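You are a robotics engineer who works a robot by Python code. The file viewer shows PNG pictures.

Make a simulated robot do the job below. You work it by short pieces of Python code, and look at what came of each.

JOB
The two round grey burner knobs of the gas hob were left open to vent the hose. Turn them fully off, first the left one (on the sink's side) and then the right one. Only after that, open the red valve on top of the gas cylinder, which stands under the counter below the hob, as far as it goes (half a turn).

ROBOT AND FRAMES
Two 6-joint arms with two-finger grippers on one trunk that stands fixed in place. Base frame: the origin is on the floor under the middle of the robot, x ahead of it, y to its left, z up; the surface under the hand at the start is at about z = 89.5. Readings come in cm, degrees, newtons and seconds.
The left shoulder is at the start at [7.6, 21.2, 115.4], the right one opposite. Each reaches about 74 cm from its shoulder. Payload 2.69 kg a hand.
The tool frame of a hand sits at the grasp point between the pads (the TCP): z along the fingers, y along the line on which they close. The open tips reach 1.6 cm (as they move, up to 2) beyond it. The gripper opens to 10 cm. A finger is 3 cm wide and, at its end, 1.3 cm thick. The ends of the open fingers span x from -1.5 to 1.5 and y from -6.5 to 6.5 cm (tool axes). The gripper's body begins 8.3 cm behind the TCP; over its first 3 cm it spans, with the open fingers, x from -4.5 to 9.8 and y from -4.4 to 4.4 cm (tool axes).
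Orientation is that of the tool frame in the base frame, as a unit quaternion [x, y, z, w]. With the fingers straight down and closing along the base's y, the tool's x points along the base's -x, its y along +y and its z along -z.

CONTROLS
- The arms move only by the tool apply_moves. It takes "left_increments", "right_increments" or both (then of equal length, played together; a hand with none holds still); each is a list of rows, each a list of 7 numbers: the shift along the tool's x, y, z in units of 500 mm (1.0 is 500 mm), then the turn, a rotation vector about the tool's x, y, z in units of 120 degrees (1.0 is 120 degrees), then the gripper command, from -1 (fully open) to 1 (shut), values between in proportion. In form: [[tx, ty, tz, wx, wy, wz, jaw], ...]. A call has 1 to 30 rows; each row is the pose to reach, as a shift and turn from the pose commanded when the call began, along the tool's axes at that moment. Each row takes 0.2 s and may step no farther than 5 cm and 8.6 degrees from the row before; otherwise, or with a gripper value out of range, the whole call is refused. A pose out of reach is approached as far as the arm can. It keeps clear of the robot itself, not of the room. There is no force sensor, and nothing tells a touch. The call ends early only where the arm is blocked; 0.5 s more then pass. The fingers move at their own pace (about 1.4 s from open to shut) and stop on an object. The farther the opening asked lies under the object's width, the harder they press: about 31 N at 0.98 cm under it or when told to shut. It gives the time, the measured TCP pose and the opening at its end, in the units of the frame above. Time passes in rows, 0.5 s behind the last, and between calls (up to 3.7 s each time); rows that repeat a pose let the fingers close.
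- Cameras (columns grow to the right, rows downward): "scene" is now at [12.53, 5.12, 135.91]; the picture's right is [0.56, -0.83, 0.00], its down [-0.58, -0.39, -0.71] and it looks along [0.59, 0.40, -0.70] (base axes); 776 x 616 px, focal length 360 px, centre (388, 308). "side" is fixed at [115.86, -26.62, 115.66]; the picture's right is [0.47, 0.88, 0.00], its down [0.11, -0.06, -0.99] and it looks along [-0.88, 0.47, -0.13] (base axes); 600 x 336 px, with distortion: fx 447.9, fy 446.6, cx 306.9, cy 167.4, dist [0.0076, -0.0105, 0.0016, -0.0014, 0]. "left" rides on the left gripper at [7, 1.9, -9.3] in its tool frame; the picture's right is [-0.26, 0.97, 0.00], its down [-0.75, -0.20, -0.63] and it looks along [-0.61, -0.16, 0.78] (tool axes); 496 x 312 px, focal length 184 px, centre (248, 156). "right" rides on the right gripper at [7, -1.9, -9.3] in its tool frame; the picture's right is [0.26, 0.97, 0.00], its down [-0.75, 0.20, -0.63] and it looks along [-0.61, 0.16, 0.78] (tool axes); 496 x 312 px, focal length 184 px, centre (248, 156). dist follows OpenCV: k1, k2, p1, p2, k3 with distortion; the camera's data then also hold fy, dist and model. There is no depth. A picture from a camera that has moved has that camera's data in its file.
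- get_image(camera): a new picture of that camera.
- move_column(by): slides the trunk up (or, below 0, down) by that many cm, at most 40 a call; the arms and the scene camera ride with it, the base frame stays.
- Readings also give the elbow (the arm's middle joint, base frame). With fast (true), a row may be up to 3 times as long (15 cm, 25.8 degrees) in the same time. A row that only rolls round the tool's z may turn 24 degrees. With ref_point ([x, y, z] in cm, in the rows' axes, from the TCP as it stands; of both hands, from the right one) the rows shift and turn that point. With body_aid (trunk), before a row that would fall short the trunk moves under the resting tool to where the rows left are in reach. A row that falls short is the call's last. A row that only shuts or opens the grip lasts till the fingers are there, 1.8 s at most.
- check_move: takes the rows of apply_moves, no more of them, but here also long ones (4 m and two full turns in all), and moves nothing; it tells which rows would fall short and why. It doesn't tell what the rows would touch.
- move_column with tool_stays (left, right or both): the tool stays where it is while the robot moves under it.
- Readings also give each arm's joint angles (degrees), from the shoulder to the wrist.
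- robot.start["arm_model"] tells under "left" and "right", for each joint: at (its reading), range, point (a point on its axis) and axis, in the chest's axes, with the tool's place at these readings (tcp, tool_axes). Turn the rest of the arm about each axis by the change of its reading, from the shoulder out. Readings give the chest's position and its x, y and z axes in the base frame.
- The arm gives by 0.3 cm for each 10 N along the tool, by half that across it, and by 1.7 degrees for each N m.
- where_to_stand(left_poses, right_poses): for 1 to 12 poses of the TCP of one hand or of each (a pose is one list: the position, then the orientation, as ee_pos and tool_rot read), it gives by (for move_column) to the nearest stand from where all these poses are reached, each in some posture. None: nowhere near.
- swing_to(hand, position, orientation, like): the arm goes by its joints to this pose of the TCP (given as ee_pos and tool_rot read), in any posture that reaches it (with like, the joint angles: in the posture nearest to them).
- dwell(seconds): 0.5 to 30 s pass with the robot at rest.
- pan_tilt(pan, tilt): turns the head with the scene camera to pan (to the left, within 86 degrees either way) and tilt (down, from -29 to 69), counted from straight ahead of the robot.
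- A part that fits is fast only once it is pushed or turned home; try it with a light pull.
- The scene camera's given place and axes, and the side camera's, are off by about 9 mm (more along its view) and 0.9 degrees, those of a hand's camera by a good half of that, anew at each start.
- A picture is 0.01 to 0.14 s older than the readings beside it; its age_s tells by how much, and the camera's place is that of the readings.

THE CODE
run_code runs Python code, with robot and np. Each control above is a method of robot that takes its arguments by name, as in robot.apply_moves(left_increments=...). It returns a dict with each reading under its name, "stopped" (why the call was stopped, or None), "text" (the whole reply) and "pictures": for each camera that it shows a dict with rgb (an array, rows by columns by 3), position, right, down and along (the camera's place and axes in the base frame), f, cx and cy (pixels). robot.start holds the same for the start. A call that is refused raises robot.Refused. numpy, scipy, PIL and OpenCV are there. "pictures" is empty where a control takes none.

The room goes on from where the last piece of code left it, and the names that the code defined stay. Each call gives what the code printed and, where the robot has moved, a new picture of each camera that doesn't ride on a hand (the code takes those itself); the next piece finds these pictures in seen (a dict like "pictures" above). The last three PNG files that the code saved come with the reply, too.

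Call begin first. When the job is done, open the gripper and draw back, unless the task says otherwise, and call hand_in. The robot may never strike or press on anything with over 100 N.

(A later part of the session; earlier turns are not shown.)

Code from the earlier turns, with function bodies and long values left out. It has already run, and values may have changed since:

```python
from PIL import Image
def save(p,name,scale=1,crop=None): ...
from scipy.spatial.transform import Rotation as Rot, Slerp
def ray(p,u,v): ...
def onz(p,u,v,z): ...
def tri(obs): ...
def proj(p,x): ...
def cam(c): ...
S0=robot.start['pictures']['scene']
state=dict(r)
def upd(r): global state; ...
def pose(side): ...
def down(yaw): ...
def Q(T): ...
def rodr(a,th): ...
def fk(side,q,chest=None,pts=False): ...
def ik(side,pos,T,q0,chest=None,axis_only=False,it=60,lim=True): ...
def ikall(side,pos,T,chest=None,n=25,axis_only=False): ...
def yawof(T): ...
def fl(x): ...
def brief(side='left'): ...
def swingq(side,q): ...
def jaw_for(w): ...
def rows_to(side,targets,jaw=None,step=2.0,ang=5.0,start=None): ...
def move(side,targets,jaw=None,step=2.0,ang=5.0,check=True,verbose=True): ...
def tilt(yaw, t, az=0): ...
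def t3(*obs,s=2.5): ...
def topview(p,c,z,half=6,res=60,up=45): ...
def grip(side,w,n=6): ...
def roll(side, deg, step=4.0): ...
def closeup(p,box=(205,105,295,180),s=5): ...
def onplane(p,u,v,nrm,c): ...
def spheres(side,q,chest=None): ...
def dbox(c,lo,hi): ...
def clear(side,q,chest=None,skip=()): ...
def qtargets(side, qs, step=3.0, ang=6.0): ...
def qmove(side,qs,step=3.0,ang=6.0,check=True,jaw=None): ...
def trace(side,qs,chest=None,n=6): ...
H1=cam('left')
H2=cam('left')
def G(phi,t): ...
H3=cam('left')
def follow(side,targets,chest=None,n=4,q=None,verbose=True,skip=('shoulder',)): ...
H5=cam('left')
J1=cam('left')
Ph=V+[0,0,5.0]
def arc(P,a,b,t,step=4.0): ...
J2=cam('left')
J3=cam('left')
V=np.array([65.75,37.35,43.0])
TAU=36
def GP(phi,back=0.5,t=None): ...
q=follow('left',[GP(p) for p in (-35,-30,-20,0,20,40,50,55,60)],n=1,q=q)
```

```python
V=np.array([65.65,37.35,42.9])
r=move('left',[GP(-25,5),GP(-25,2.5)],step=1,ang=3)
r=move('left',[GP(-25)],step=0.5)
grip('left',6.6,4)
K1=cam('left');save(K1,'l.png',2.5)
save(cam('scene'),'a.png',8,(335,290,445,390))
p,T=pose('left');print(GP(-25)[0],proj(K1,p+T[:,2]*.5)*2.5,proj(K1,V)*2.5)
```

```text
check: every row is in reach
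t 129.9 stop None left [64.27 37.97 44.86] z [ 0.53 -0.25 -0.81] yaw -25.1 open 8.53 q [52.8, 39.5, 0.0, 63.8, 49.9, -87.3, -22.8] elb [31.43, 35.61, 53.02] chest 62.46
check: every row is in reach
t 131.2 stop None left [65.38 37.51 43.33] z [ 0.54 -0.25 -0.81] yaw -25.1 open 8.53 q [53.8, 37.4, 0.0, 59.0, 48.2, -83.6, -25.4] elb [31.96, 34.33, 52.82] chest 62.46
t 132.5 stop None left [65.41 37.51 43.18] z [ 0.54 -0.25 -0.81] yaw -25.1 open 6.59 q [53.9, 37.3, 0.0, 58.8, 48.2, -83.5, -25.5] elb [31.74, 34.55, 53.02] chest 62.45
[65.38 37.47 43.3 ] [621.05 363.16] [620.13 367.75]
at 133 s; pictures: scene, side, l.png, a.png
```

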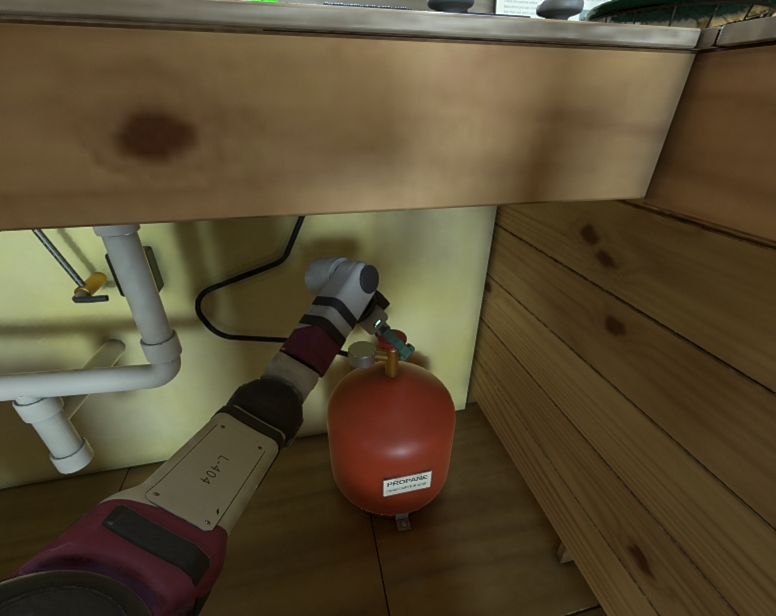

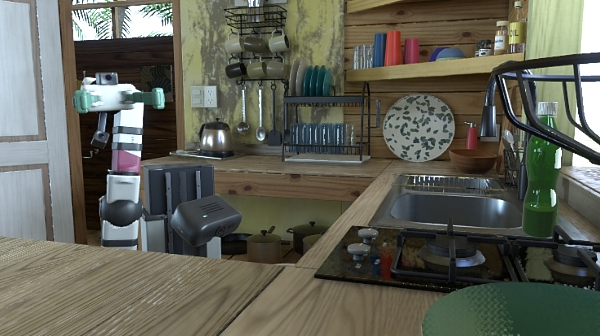

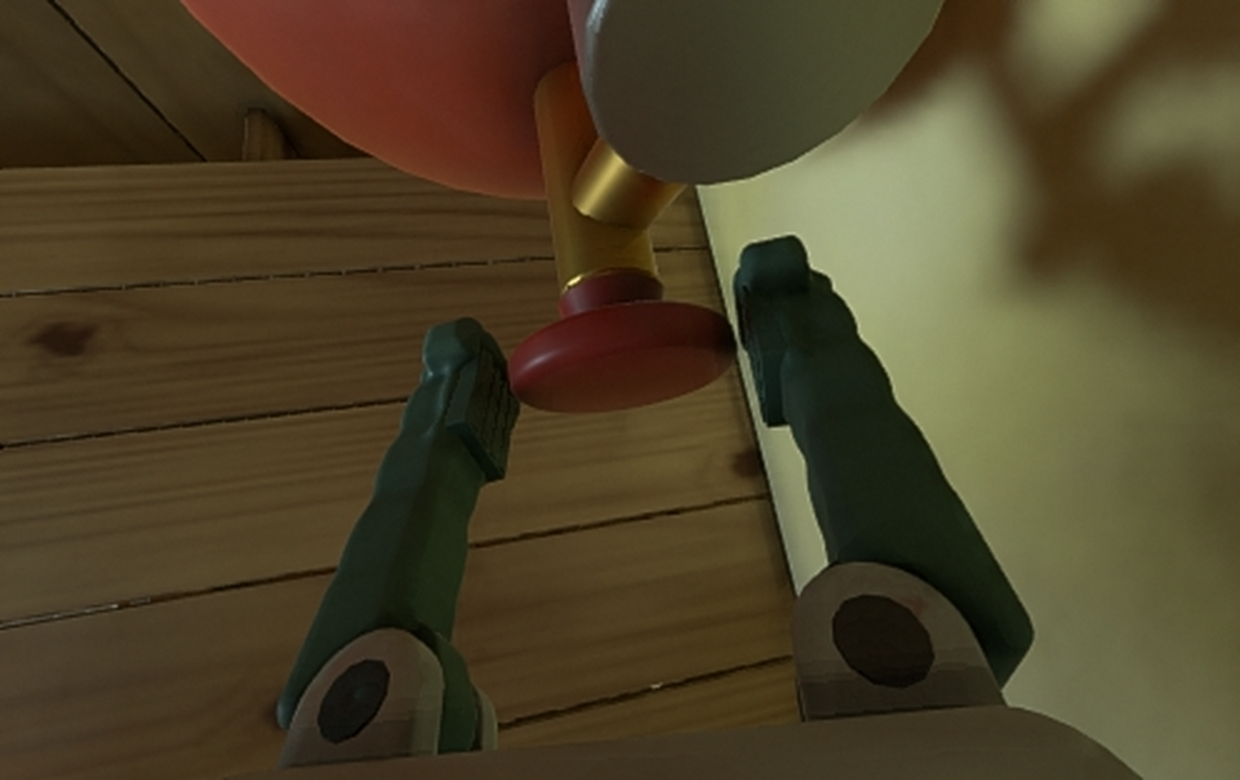

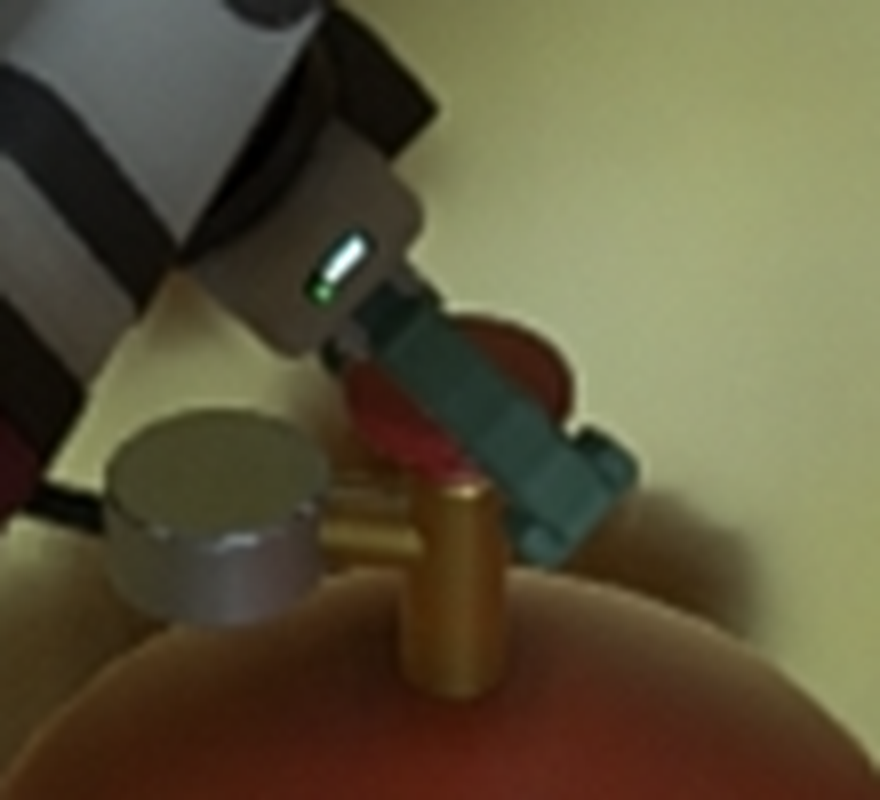

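```python
PHI=-25.0
def lag(phi):
    p,T=pose('left');pc,Tc=GP(phi)
    rv=np.degrees(Rot.from_matrix(T@Tc.T).as_rotvec())
    return rv,p-pc
def turn(to,step=2.5,hold=1):
    global PHI
    n=int(np.ceil(abs(to-PHI)/step))
    tg=[GP(PHI+(to-PHI)*i/n) for i in range(1,n+1)]
    rows=rows_to('left',tg,step=4,ang=8,start=GP(PHI));rows+= [rows[-1]]*hold
    r=upd(robot.apply_moves(left_increments=rows));PHI=to
    rv,dp=lag(to)
    print('phi',to,'rot err',rv,'pos err',dp,'open',state['left_opening'],'q',state['left_joint angles'],'stop',r['stopped'],'SHORT' if 'out of reach' in r['text'] else '')
    return r
print('before',lag(PHI))
grip('left',4.5,6);print('gripped',lag(PHI))
K2=cam('left')
turn(-20);turn(-15);turn(-10)
K3=cam('left')
Image.fromarray(np.hstack([closeup(p,(170,80,330,200),4) for p in (K2,K3)])).save('b.png')
```

```text
before (array([-0.25, -0.26, -0.21]), array([ 0.03,  0.04, -0.12]))
t 134.7 stop None left [65.44 37.66 43.16] z [ 0.54 -0.25 -0.81] yaw -25.1 open 5.76 q [54.0, 37.3, 0.0, 58.5, 48.1, -83.3, -25.7] elb [31.74, 34.55, 53.02] chest 62.45
gripped (array([-0.25, -0.26, -0.21]), array([ 0.06,  0.19, -0.14]))
phi -20 rot err [ 0.03 -0.21  0.04] pos err [ 0.06  0.19 -0.14] open 5.76 q [52.1, 36.3, 0.0, 62.9, 44.3, -83.3, -18.5] stop None 
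phi -15 rot err [ 0.04 -0.22 -0.09] pos err [ 0.05  0.18 -0.13] open 5.76 q [50.8, 35.2, 0.0, 66.0, 40.4, -83.3, -12.3] stop None 
phi -10 rot err [-0.05 -0.14 -0.27] pos err [ 0.17  0.19 -0.15] open 5.76 q [50.0, 33.9, 0.0, 68.3, 36.3, -83.6, -6.6] stop None
at 137 s; pictures: scene, side, b.png
```

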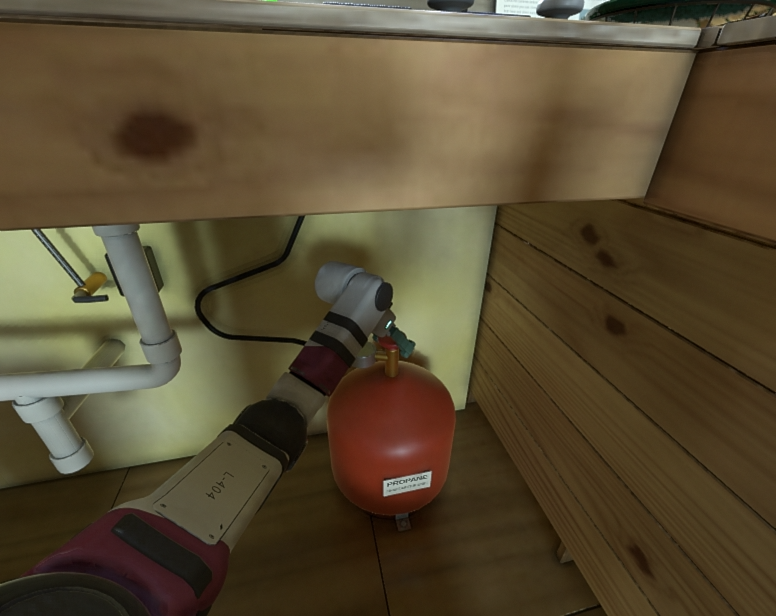

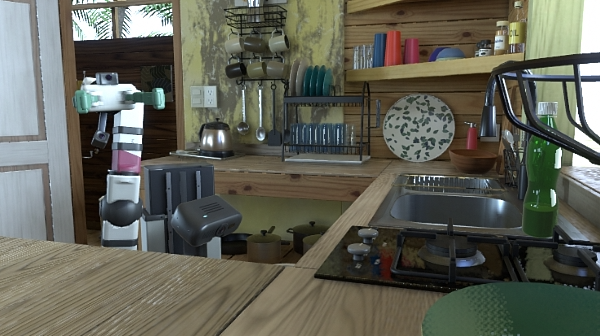

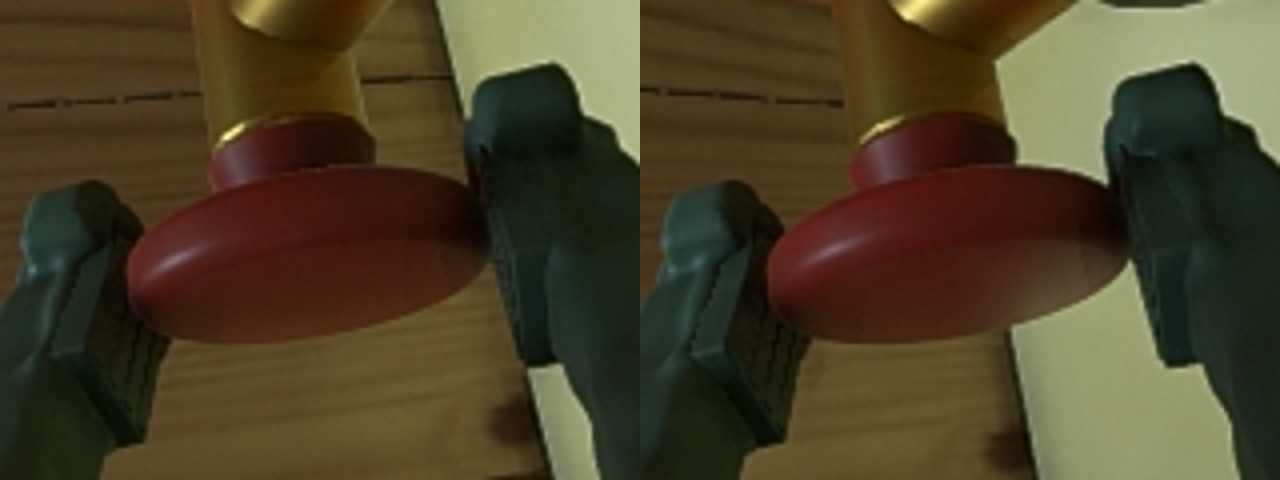

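```python
for a in (5,20,35,45): turn(a,3)
K4=cam('left');save(K4,'l.png',2.5)
```

```text
phi 5 rot err [-0.03 -0.15  0.29] pos err [0.05 0.06 0.04] open 5.76 q [49.4, 29.1, 0.0, 71.2, 22.4, -85.0, 9.6] stop None 
phi 20 rot err [ 0.08 -0.19 -0.  ] pos err [ 0.08  0.06 -0.18] open 5.76 q [51.1, 24.3, 0.0, 68.7, 9.4, -86.3, 23.3] stop None 
phi 35 rot err [ 0.06 -0.17  0.02] pos err [ 0.1   0.02 -0.15] open 5.76 q [54.7, 20.1, 0.0, 61.6, -2.3, -87.2, 37.2] stop None 
phi 45 rot err [ 0.27 -0.17 -0.32] pos err [ 0.11  0.02 -0.15] open 5.76 q [58.1, 18.1, 0.0, 54.3, -8.5, -87.2, 46.6] stop None
at 142 s; pictures: scene, side, l.png
```

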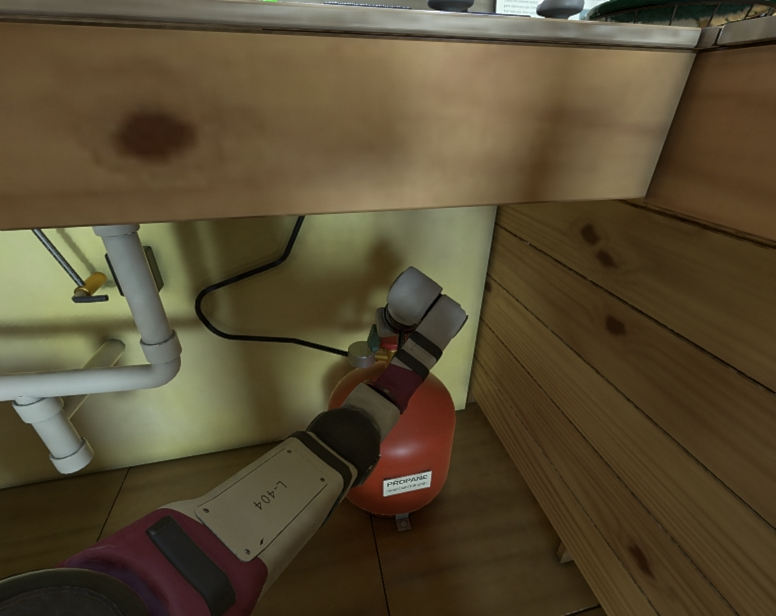

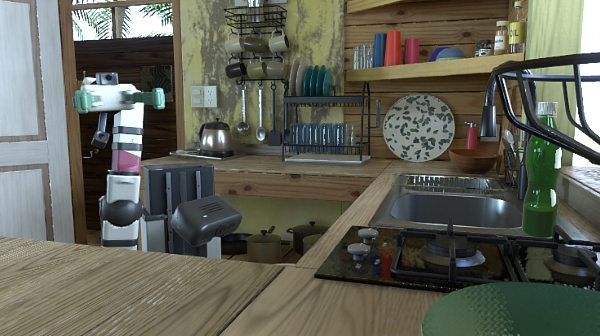

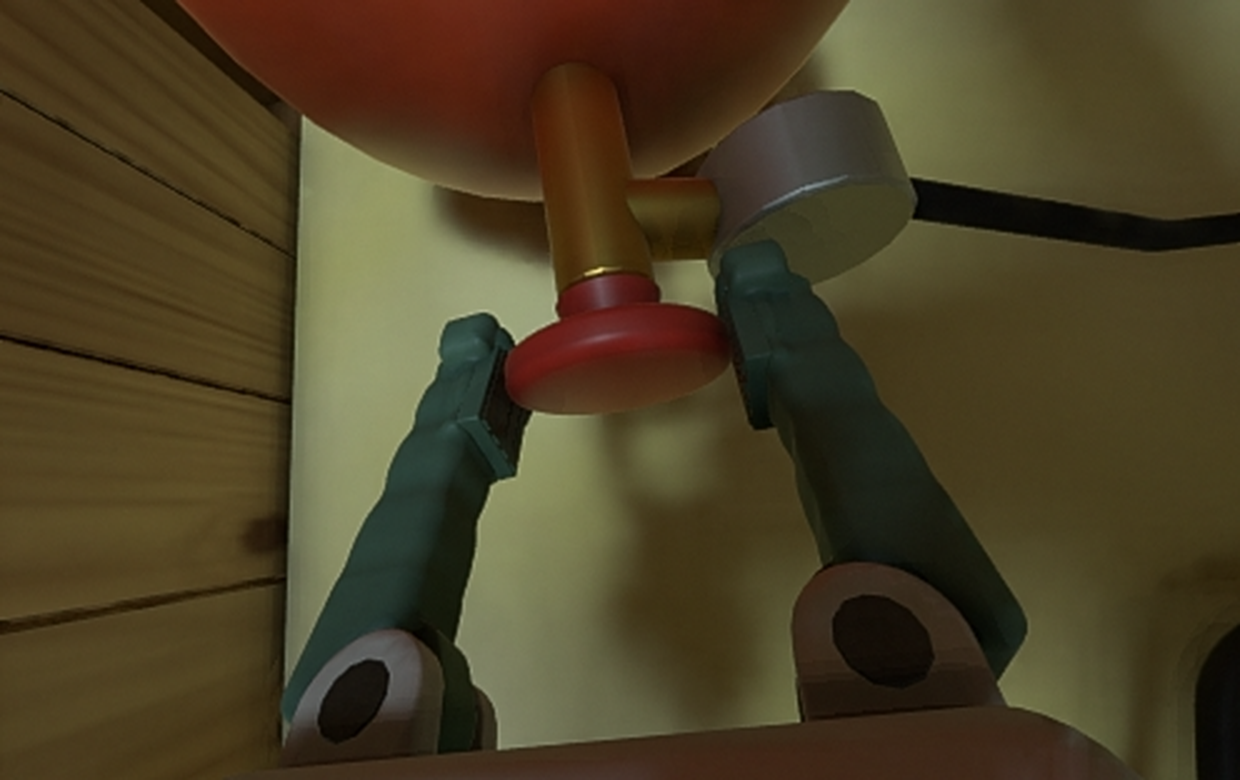

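```python
def regrip(to=-25):
    global PHI
    grip('left',7.8,6)
    n=int(np.ceil(abs(to-PHI)/4))
    tg=[GP(PHI+(to-PHI)*i/n) for i in range(1,n+1)]
    rows=rows_to('left',tg,step=4,ang=8,start=GP(PHI));rows+=[rows[-1]]
    r=upd(robot.apply_moves(left_increments=rows));PHI=to;print('back',lag(PHI),r['stopped'])
    grip('left',4.5,7);print('gripped',lag(PHI))
regrip()
for a in (-10,10,30,45): turn(a,3)
K5=cam('left');save(K5,'l.png',2)
```

```text
t 143.8 stop None left [65.47 37.19 43.24] z [ 0.42  0.42 -0.81] yaw 44.9 open 7.82 q [58.1, 18.1, 0.0, 54.5, -8.5, -87.5, 46.6] elb [34.58, 25.18, 51.25] chest 62.45
back (array([-0.21, -0.23,  0.06]), array([ 0.13, -0.01,  0.05])) None
t 150.2 stop None left [65.51 37.55 43.2 ] z [ 0.54 -0.25 -0.81] yaw -24.8 open 5.74 q [54.1, 37.3, 0.0, 58.7, 47.9, -83.4, -25.2] elb [31.96, 34.61, 53.2] chest 62.46
gripped (array([-0.13, -0.25,  0.2 ]), array([ 0.13,  0.08, -0.1 ]))
phi -10 rot err [-0.07 -0.39  0.09] pos err [ 0.18  0.01 -0.04] open 5.74 q [50.1, 33.9, 0.0, 68.3, 36.1, -83.6, -6.2] stop None 
phi 10 rot err [ 0.06 -0.25  0.26] pos err [0.1  0.12 0.02] open 5.74 q [50.0, 27.5, 0.0, 70.7, 18.0, -85.6, 14.3] stop None 
phi 30 rot err [ 0.13 -0.05  0.03] pos err [-0.03  0.15  0.13] open 5.74 q [53.6, 21.6, 0.0, 64.3, 1.6, -87.1, 32.3] stop None 
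phi 45 rot err [ 0.19 -0.24  0.02] pos err [-0.01  0.27 -0.04] open 5.74 q [58.4, 18.1, 0.0, 54.0, -8.5, -87.2, 46.7] stop None
at 156 s; pictures: scene, side, l.png
```

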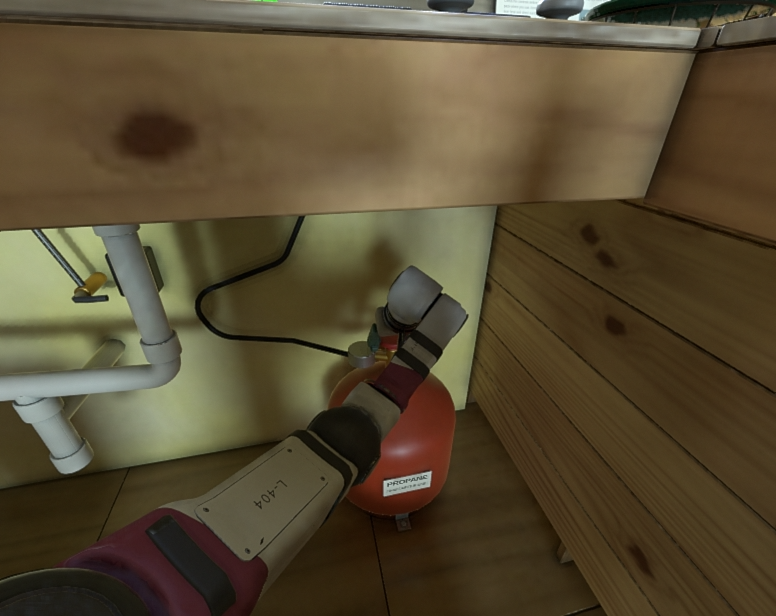

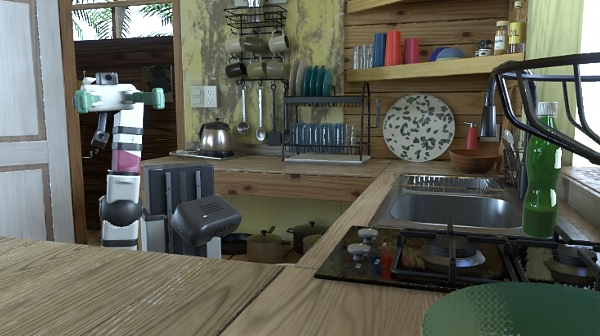

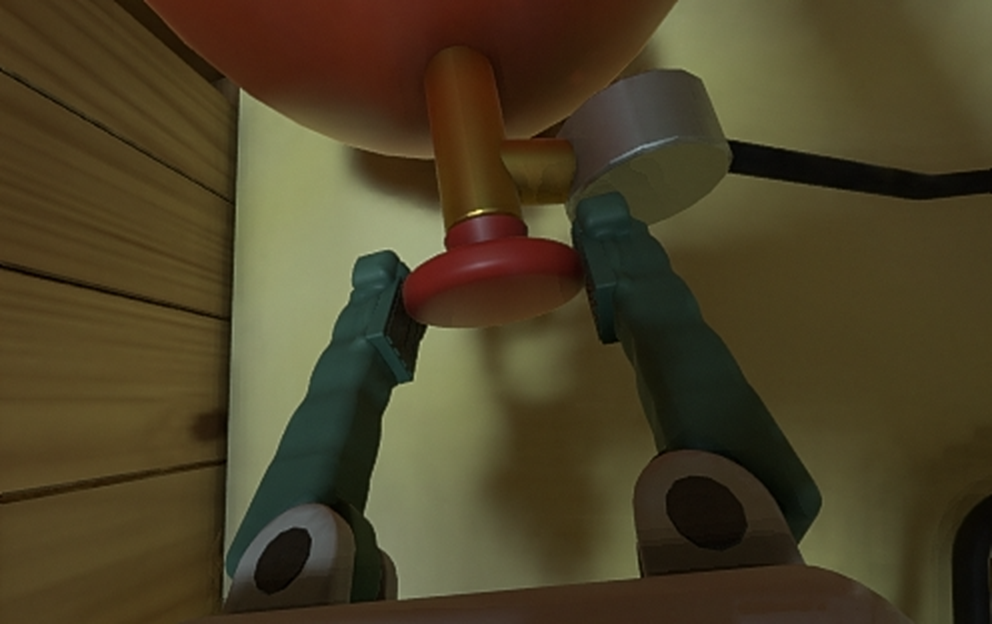

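```python
regrip()
turn(5,3);turn(11,2)
for a in (14,17,20,23,26):
    turn(a,1.5)
    if lag(a)[0][2]<-1.5: break
K6=cam('left');save(K6,'l.png',2)
```

```text
t 158.0 stop None left [65.43 37.17 43.31] z [ 0.42  0.42 -0.81] yaw 45.2 open 7.79 q [58.2, 18.1, 0.0, 54.3, -8.6, -87.4, 46.8] elb [34.5, 25.2, 51.22] chest 62.45
back (array([-0.35, -0.05,  0.25]), array([ 0.08, -0.04,  0.05])) None
t 164.6 stop None left [65.53 37.59 43.36] z [ 0.54 -0.25 -0.81] yaw -24.6 open 5.73 q [54.2, 37.4, 0.0, 58.7, 47.9, -83.6, -25.0] elb [31.94, 34.61, 53.18] chest 62.45
gripped (array([-0.24, -0.07,  0.29]), array([0.15, 0.12, 0.06]))
phi 5 rot err [-0.13 -0.3  -0.1 ] pos err [0.02 0.19 0.05] open 5.73 q [49.6, 29.4, 0.0, 71.1, 23.0, -85.0, 9.3] stop None 
phi 11 rot err [-0.08 -0.19  0.07] pos err [0.03 0.19 0.05] open 5.73 q [50.1, 27.4, 0.0, 70.6, 17.6, -85.7, 15.0] stop None 
phi 14 rot err [-0.08 -0.26 -0.27] pos err [0.03 0.18 0.05] open 5.73 q [50.4, 26.4, 0.0, 70.2, 15.0, -86.0, 17.7] stop None 
phi 17 rot err [ 0.15 -0.19 -1.38] pos err [0.05 0.2  0.04] open 5.73 q [50.6, 25.8, 0.0, 69.9, 13.1, -86.0, 19.2] stop None 
phi 20 rot err [ 0.23 -0.32 -1.91] pos err [0.05 0.21 0.03] open 5.65 q [51.1, 25.0, 0.0, 69.0, 11.0, -86.2, 21.4] stop None
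at 170 s; pictures: scene, side, l.png
```

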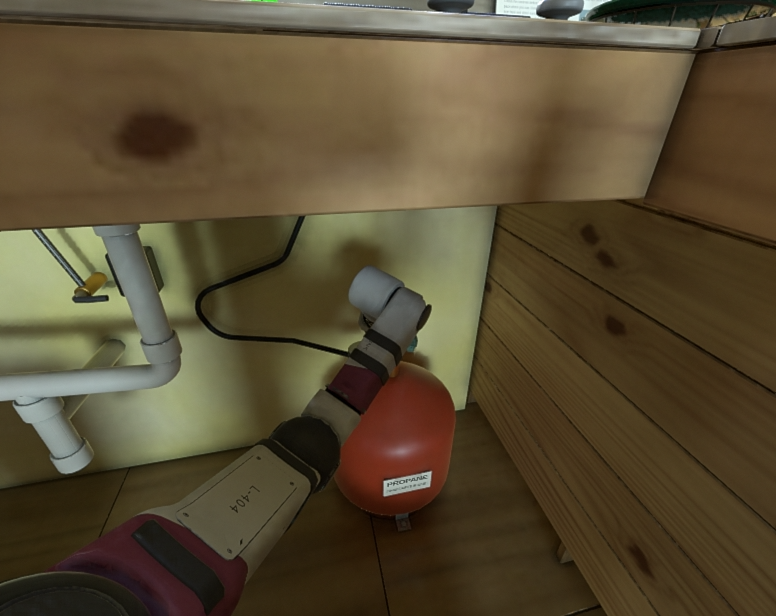

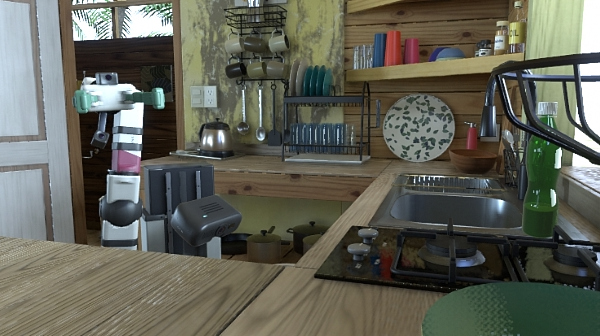

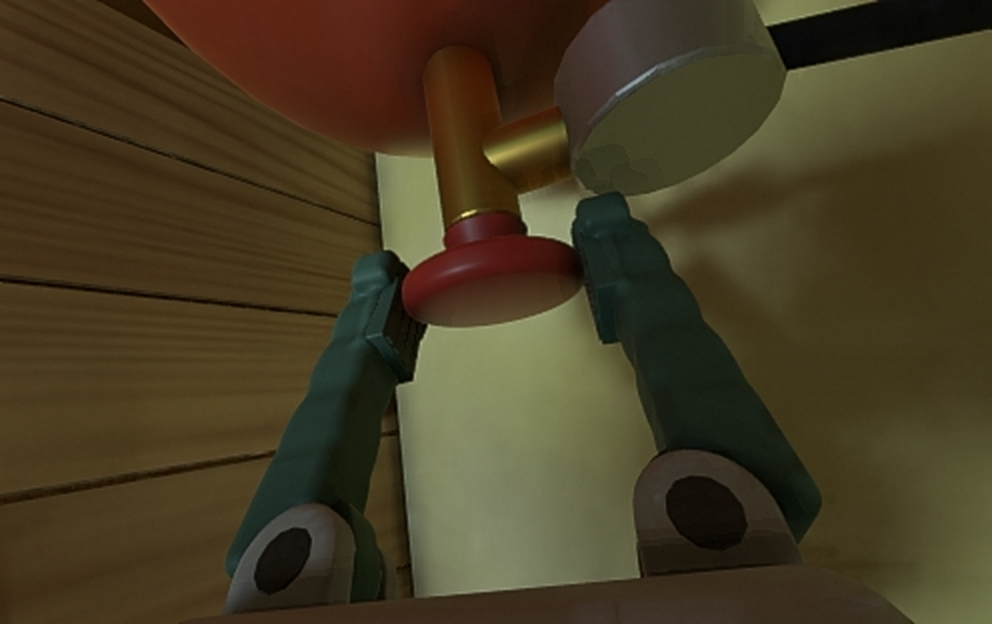

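```python
grip('left',8.5,7)
r=move('left',[GP(20,3),GP(20,6)],step=1)
r=move('left',[([57,36.3,50],G(17,46)),([51,36,48],G(16,55))],step=1.5,ang=3)
save(cam('left'),'l.png',2)
```

```text
t 172.3 stop None left [65.33 37.39 43.26] z [ 0.55  0.2  -0.81] yaw 20.1 open 8.54 q [51.5, 24.4, 0.0, 68.3, 9.6, -86.7, 23.3] elb [32.26, 29.26, 49.15] chest 62.45
check: every row is in reach
t 174.0 stop None left [62.28 36.06 47.78] z [ 0.56  0.21 -0.81] yaw 20.1 open 8.54 q [50.1, 25.6, 0.0, 83.8, 10.6, -100.1, 25.6] elb [32.33, 29.71, 48.95] chest 62.45
check: every row is in reach
t 176.2 stop None left [51.08 36.   48.11] z [ 0.79  0.22 -0.57] yaw 16.5 open 8.54 q [21.4, 29.2, 0.0, 128.9, 7.9, -97.8, 30.7] elb [20.4, 34.38, 40.23] chest 62.46
at 176 s; pictures: scene, side, l.png
```

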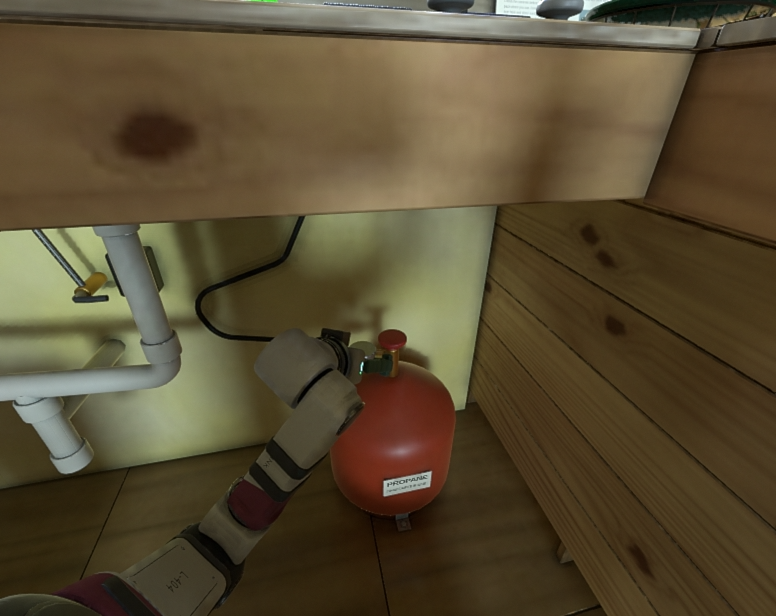

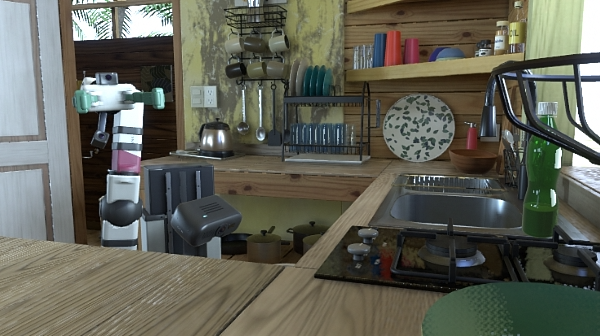

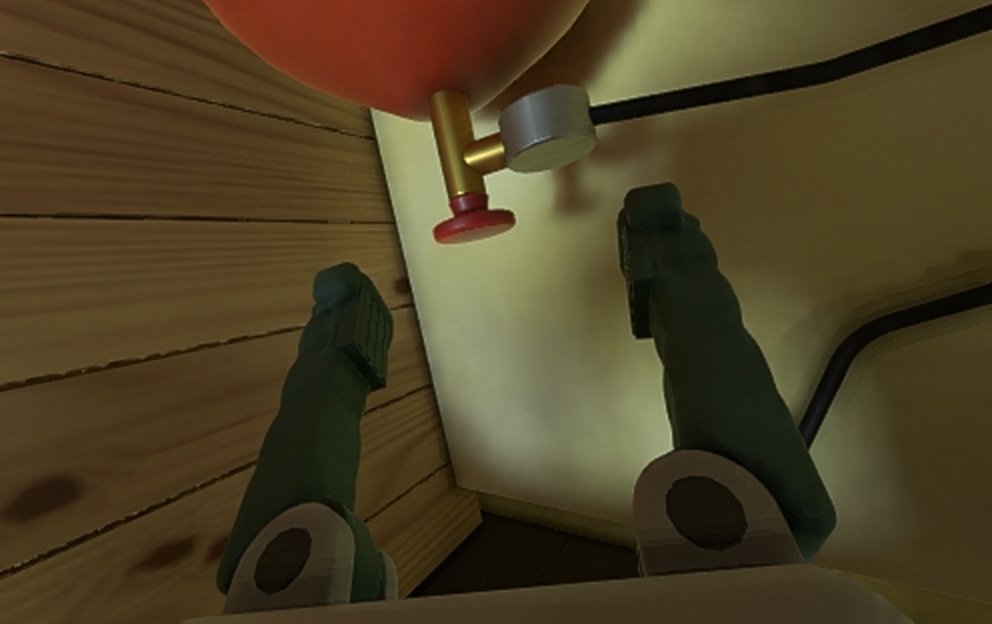

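```python
r=upd(robot.move_column(by=18,tool_stays='left'));brief();brief('right')
qs=[[-13,9,0,122,-6,-58,21],[-30,10,0,138,0,-70,25],[-53,6,0,140,0,-90,45]]
trace('left',[state['left_joint angles']]+qs,n=3)
r=qmove('left',qs[:2],step=2,jaw=-1.0)
r=qmove('left',qs[2:],step=2)
cz=np.array(state['chest position'])
for dz in range(0,40,6): print(dz,*clear('left',state['left_joint angles'],cz+[0,0,dz],skip=('shoulder',)),*clear('right',state['right_joint angles'],cz+[0,0,dz]))
```

```text
t 179.5 stop None left [51.13 36.02 47.83] z [ 0.79  0.22 -0.57] yaw 16.5 open 8.54 q [4.4, 12.5, 0.0, 105.8, -6.5, -58.0, 23.5] elb [12.17, 27.7, 52.49] chest 80.37
t 179.5 stop None right [ 34.45 -18.83 135.23] z [ 0.99  0.1  -0.06] yaw -36.6 open 9.96 q [164.6, 29.0, 0.0, 19.0, 9.2, -96.7, 9.5] elb [12.35, -17.34, 112.19] chest 80.37
[ -4.  11.   0. 114.  -6. -58.  22.] tcp [46. 35. 47.] z [ 0.8  0.2 -0.6] elb [ 7. 26. 52.] wr [30. 31. 59.] 5.8 wrist sink
[-13.   9.   0. 122.  -6. -58.  21.] tcp [41. 35. 47.] z [ 0.8  0.2 -0.6] elb [ 3. 26. 52.] wr [25. 31. 59.] 6.9 wrist sink

[-22.  10.   0. 130.  -3. -64.  23.] tcp [35. 35. 45.] z [ 0.7  0.2 -0.7] elb [-2. 26. 53.] wr [21. 31. 59.] 7.8 wrist sink
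[-30.  10.   0. 138.   0. -70.  25.] tcp [30. 35. 45.] z [ 0.6  0.2 -0.8] elb [-6. 25. 55.] wr [17. 31. 61.] 8.9 wrist sink

[-42.   8.   0. 139.   0. -80.  35.] tcp [18. 35. 40.] z [ 0.3  0.2 -0.9] elb [-11.  23.  57.] wr [12. 31. 59.] 12.5 wrist sink
[-53.   6.   0. 140.   0. -90.  45.] tcp [ 6. 35. 39.] z [-0.   0.2 -1. ] elb [-16.  21.  61.] wr [ 7. 31. 59.] 9.4 finger base

check: every row is in reach
t 182.1 stop None left [29.37 35.45 45.15] z [ 0.62  0.18 -0.76] yaw 26.9 open 10.02 q [-30.7, 10.6, 0.0, 138.8, 0.8, -69.9, 25.0] elb [-6.26, 25.66, 55.03] chest 80.26
check: every row is in reach
t 185.1 stop None left [ 5.98 34.2  38.9 ] z [-0.05  0.17 -0.98] yaw 54.2 open 10.02 q [-52.6, 4.0, 0.0, 140.2, -1.5, -90.7, 43.9] elb [-15.04, 20.44, 60.75] chest 80.26
0 9.2 finger base 4.5 shoulder right
6 12.2 wrist front 4.5 shoulder right
12 8.8 wrist front 5.9 shoulder right
18 7.5 wrist front 9.4 shoulder right
24 7.1 hand front 13.9 shoulder right
30 6.8 hand front 19.1 shoulder right
36 6.8 hand front 24.5 shoulder right
at 185 s; pictures: scene, side
```

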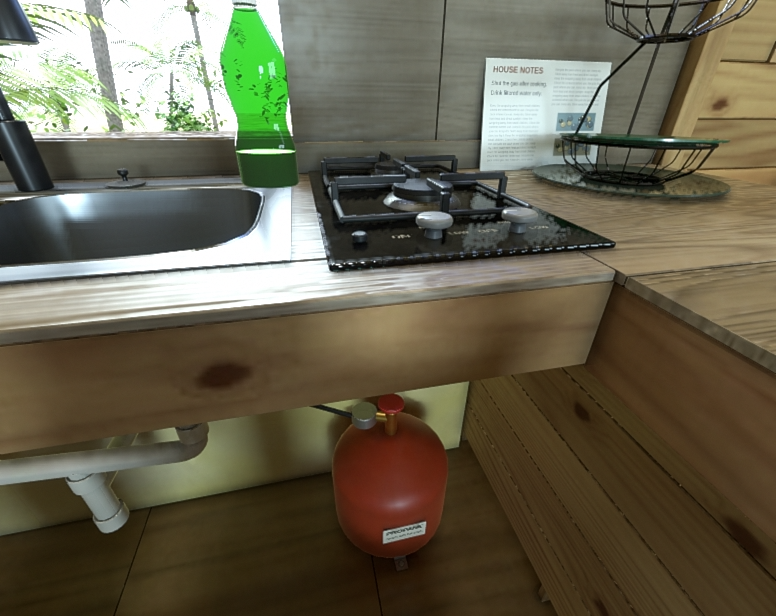

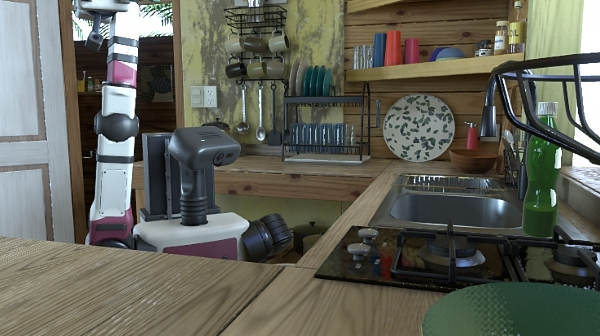

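```python
r=upd(robot.move_column(by=35));brief();brief('right')
r=upd(robot.pan_tilt(pan=34.2,tilt=44.5))
F=cam('scene')
a=Image.fromarray(S0['rgb'].astype(np.uint8)).crop((365,295,525,360)).resize((1120,455),Image.LANCZOS)
b=Image.fromarray(F['rgb'].astype(np.uint8)).crop((365,295,525,360)).resize((1120,455),Image.LANCZOS)
Image.fromarray(np.vstack([np.array(a),np.array(b)])).save('a.png')
```

```text
t 189.6 stop None left [ 6.05 34.19 73.79] z [-0.04  0.17 -0.98] yaw 54.1 open 10.02 q [-52.6, 4.2, 0.0, 140.1, -1.4, -90.6, 44.0] elb [-15.2, 20.65, 95.75] chest 115.3
t 189.6 stop None right [ 34.35 -18.8  170.12] z [ 0.99  0.1  -0.06] yaw -36.6 open 9.96 q [163.9, 29.0, 0.0, 20.5, 9.4, -97.6, 9.7] elb [12.68, -17.51, 146.7] chest 115.3
at 191 s; pictures: scene, side, a.png
```

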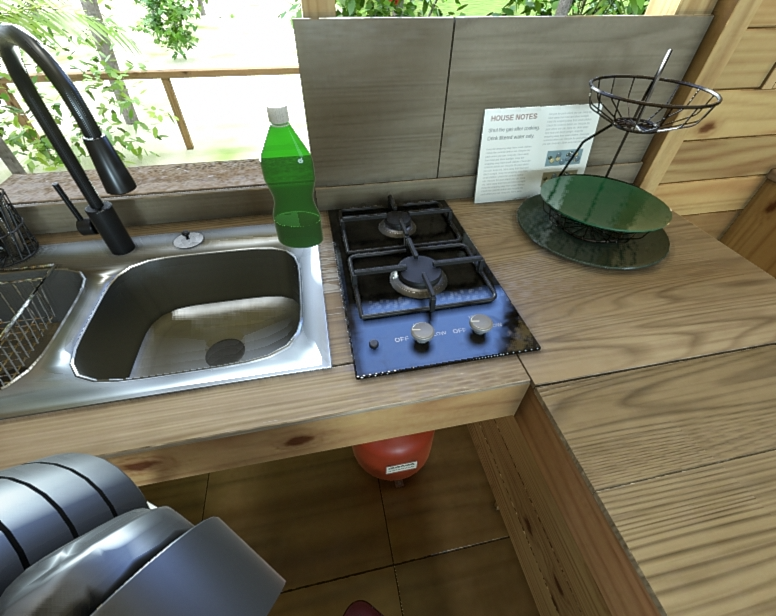

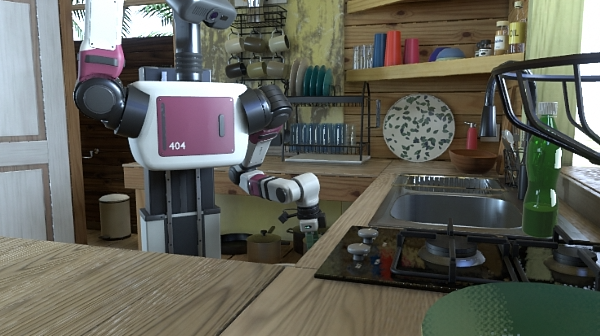

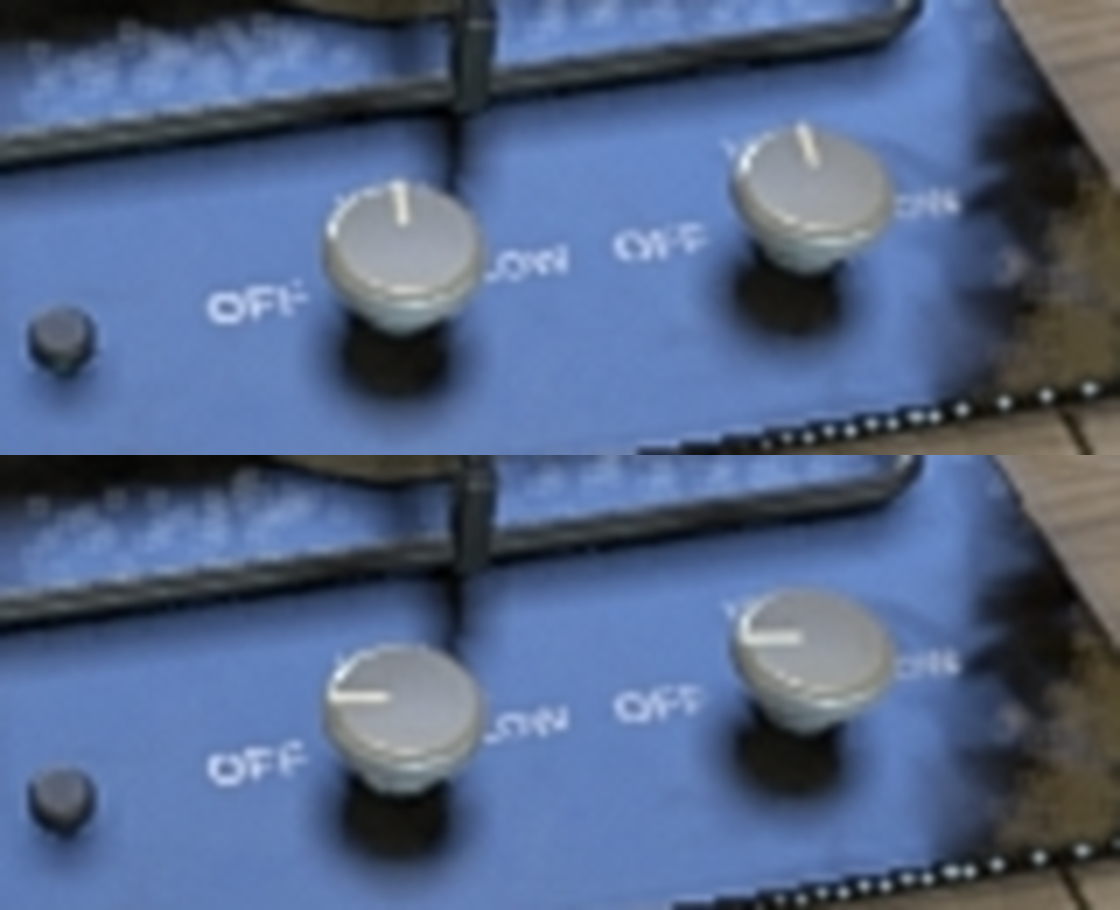

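Request:
hand_in()

```text
Handed in.
```

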